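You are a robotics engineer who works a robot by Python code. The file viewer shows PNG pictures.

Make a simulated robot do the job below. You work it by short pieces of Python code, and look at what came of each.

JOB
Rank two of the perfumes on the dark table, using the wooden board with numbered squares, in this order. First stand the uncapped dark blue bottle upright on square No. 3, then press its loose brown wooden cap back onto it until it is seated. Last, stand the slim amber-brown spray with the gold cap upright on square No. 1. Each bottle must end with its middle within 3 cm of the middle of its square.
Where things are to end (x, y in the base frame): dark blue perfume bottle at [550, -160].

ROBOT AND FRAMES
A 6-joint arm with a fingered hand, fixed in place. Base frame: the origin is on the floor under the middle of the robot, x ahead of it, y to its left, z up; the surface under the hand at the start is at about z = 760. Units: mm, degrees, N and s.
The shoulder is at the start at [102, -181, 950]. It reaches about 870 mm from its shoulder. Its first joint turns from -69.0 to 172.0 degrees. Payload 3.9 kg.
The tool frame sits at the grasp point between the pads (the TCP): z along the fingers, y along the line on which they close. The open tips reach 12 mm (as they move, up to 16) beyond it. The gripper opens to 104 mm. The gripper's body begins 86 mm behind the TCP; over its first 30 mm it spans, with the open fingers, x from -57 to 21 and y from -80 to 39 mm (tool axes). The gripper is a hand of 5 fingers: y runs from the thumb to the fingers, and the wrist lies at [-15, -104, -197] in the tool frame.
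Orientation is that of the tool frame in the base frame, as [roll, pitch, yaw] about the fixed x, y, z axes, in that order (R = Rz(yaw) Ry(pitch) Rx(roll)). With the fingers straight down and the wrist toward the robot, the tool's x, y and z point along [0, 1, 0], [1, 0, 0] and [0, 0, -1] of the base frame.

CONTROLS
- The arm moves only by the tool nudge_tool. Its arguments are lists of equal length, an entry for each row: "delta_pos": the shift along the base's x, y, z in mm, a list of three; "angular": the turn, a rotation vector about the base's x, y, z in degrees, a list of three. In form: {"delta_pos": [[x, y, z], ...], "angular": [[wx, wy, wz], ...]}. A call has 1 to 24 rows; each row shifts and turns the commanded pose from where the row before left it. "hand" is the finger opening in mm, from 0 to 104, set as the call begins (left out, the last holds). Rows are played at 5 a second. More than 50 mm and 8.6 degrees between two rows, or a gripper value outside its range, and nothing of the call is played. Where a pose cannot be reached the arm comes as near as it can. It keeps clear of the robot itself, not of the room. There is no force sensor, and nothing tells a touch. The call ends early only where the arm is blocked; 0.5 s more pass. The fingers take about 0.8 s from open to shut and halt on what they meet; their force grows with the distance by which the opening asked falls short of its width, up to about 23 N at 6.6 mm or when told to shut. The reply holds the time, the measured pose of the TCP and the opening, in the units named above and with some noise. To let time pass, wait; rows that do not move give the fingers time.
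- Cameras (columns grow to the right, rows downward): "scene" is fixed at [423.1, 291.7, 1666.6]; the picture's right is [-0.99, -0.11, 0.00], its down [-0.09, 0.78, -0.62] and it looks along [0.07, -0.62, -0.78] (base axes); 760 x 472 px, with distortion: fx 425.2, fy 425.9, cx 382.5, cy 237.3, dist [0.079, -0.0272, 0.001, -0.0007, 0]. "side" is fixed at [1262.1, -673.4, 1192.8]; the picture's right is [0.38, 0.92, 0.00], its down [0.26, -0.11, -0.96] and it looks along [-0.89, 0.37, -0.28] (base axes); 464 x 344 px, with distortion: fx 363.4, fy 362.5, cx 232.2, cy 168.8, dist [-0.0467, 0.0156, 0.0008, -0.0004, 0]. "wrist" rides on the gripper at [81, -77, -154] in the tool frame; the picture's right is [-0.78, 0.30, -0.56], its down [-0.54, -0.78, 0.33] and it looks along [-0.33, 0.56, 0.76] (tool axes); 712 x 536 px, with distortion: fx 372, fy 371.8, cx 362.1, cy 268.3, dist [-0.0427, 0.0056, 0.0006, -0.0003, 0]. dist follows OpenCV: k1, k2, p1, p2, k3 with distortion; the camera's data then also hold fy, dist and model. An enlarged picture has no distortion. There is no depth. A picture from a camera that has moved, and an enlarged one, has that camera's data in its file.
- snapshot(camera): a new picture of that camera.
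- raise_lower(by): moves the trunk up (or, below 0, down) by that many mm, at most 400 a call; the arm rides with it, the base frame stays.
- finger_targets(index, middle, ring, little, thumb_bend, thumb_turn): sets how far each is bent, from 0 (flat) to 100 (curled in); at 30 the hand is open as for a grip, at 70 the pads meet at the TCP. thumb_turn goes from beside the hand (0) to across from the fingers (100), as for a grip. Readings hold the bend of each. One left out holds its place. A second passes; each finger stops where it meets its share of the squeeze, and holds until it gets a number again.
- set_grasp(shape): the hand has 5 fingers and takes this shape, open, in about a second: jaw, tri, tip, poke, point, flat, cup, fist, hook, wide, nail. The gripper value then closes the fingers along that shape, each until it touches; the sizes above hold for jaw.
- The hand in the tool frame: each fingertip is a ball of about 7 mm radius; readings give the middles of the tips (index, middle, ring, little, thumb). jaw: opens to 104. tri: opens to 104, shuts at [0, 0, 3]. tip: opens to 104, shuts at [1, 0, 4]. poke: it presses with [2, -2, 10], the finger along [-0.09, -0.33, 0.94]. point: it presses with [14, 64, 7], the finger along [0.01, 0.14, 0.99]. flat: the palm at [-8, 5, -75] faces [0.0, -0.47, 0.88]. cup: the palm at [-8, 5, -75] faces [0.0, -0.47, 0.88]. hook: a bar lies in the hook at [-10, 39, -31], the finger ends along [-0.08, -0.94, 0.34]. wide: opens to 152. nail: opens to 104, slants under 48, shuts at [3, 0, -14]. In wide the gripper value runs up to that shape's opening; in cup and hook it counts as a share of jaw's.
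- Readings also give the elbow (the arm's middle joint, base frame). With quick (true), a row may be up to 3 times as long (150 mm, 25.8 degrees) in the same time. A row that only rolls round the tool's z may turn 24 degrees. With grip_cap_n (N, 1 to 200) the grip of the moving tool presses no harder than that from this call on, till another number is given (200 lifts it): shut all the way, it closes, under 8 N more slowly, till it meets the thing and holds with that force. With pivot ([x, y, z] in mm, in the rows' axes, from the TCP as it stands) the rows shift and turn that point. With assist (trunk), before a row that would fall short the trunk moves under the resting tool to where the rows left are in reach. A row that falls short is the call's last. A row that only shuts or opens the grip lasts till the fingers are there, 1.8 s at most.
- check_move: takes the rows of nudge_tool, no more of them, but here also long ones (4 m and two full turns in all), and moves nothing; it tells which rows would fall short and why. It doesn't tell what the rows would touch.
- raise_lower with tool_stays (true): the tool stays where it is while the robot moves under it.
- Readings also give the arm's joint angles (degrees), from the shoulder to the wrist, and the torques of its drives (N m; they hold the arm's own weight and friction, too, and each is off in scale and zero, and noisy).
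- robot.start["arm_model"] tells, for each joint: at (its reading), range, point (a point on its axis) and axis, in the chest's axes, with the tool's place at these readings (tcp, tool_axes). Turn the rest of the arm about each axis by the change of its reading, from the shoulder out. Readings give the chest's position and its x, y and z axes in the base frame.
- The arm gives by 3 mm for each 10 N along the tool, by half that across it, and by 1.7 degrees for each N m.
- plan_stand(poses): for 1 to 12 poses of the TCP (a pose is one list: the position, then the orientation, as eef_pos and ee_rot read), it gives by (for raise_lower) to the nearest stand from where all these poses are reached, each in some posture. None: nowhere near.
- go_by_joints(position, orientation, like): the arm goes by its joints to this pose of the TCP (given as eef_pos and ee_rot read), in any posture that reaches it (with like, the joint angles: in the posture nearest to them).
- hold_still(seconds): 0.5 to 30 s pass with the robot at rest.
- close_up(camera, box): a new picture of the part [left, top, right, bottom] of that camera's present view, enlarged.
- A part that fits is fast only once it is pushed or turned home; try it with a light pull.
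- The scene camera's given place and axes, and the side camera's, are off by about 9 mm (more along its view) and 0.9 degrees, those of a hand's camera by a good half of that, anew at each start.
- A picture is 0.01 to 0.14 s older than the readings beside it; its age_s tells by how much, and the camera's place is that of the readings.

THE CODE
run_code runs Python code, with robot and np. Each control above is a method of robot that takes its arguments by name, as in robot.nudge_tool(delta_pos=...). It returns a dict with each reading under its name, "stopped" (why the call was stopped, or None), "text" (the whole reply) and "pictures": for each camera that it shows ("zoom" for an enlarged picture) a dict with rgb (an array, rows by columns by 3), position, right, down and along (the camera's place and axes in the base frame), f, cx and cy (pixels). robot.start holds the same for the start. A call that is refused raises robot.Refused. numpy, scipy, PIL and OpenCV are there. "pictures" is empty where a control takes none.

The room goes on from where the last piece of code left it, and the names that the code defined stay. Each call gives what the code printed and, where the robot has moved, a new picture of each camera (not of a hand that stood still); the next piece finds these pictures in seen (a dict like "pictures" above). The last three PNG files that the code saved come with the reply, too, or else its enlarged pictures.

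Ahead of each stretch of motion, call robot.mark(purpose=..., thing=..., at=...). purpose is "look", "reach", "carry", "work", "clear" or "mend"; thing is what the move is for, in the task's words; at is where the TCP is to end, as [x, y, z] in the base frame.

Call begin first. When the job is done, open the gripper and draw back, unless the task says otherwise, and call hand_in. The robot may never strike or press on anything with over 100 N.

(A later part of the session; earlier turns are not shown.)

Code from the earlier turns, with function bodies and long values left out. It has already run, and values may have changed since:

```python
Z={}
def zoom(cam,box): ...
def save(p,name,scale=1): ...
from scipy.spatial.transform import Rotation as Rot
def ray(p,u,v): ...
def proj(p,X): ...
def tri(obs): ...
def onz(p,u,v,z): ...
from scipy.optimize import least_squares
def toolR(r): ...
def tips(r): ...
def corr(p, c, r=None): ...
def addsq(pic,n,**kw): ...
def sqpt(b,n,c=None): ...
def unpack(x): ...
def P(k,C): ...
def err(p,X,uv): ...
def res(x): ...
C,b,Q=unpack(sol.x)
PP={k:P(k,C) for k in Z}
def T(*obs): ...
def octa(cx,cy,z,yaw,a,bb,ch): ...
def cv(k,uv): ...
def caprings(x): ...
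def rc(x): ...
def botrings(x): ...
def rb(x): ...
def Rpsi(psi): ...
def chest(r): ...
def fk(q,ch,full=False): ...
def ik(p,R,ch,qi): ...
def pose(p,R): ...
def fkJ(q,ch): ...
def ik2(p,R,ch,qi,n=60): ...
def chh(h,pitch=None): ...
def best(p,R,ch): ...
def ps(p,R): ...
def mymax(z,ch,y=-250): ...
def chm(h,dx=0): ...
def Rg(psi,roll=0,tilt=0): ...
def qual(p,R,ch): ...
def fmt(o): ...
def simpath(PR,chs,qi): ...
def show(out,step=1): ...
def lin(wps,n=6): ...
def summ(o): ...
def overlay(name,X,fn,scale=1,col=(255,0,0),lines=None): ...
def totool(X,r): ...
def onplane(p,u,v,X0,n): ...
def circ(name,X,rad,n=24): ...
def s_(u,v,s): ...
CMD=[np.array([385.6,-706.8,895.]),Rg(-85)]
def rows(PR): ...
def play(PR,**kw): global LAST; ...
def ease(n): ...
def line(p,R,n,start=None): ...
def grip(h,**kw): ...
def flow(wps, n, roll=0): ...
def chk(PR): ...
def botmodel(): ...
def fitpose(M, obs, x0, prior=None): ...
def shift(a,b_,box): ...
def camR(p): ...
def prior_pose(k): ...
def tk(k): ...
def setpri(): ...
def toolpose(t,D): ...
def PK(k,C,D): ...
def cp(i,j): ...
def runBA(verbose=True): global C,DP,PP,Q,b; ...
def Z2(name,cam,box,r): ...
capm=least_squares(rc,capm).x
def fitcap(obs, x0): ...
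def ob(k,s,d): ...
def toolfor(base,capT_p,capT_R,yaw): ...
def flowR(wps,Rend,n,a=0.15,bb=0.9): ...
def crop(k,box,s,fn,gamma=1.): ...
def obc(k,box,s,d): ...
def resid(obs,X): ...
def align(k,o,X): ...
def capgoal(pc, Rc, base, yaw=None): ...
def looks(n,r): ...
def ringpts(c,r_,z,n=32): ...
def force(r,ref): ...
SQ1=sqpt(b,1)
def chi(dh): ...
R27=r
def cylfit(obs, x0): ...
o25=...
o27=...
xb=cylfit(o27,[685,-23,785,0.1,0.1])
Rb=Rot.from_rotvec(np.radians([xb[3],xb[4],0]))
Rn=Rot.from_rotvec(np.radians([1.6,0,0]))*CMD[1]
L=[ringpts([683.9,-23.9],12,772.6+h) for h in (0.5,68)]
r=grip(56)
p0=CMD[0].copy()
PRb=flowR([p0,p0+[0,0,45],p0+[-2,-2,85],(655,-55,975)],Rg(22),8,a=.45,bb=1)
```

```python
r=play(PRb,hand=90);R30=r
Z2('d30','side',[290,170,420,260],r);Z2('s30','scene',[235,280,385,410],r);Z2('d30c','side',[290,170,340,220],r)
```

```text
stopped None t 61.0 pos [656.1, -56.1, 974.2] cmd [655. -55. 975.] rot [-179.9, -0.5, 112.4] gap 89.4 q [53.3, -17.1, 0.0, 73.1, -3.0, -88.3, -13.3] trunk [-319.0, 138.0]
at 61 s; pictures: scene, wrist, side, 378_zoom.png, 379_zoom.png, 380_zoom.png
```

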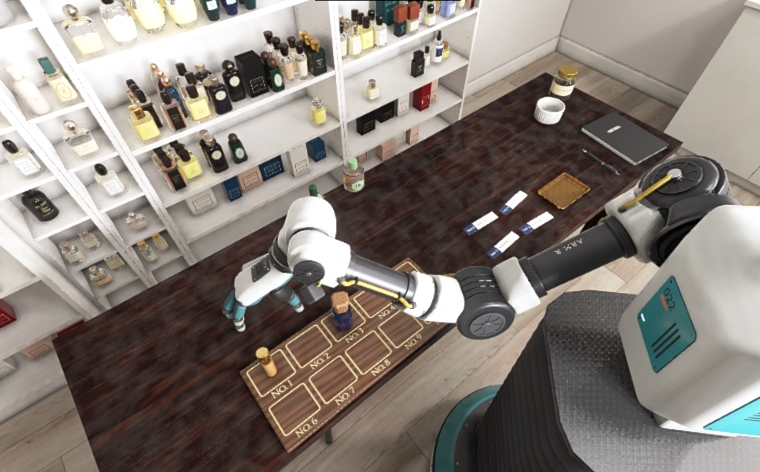

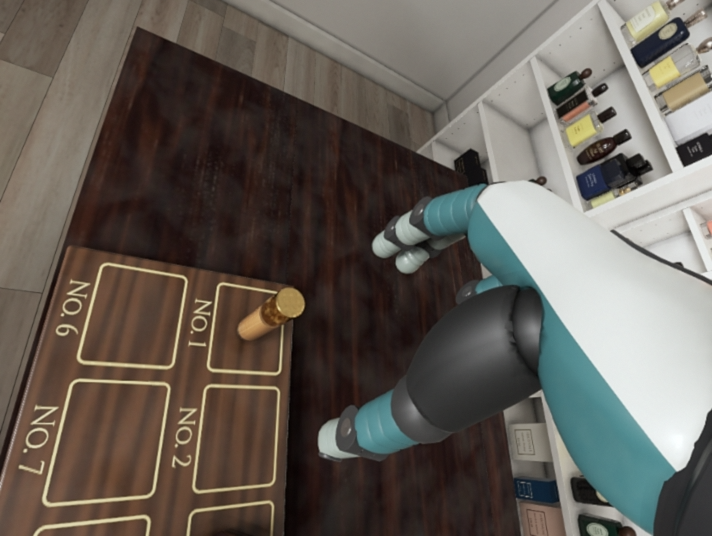

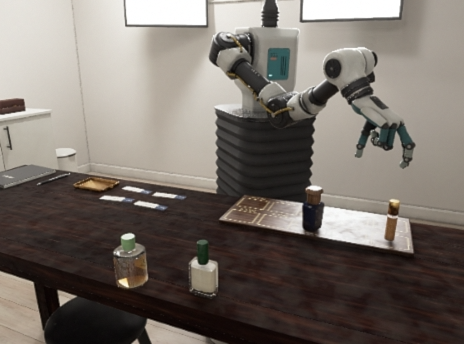

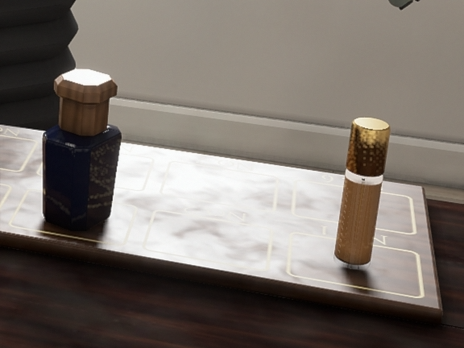

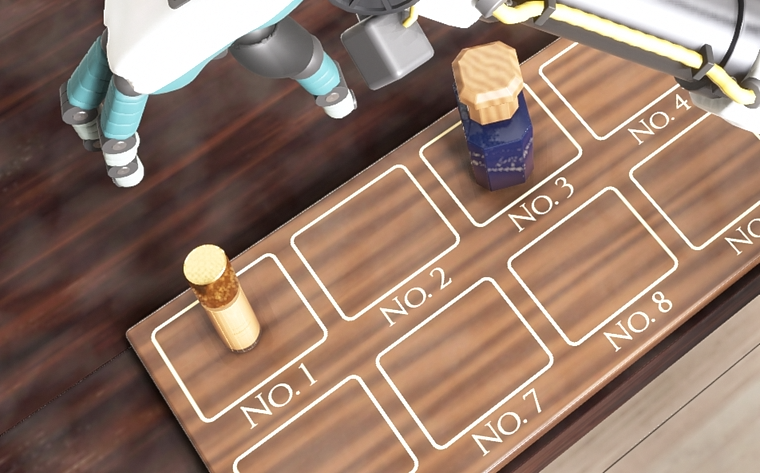

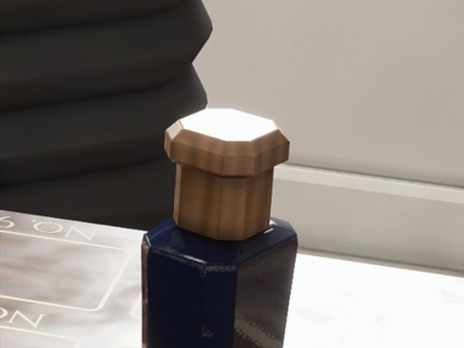

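```python
a,e=tri([(PP['s30'],205,264),(PP['d30'],371,124)]);print('spray top',a,e,'off',np.linalg.norm(a[:2]-sqpt(b,1)[:2]))
c,e=tri([(PP['s30'],487,67),(PP['d30c'],228,124)]);print('cap top',c,e,'off',np.linalg.norm(c[:2]-sqpt(b,3)[:2]),np.linalg.norm(c[:2]-[550,-160]))
print('seated top expected',841.1+capm[6]-capm[3])
```

```text
spray top [682.19 -24.39 872.83] [0.0, 0.0] off 1.31716842330251
cap top [ 551.39 -155.22  880.26] [0.3, 0.3] off 1.6801732393519635 4.978424612032238
seated top expected 878.599930695698
at 61 s; pictures: none, as the robot has not moved
```

Request:
hand_in()

```text
Handed in.
```

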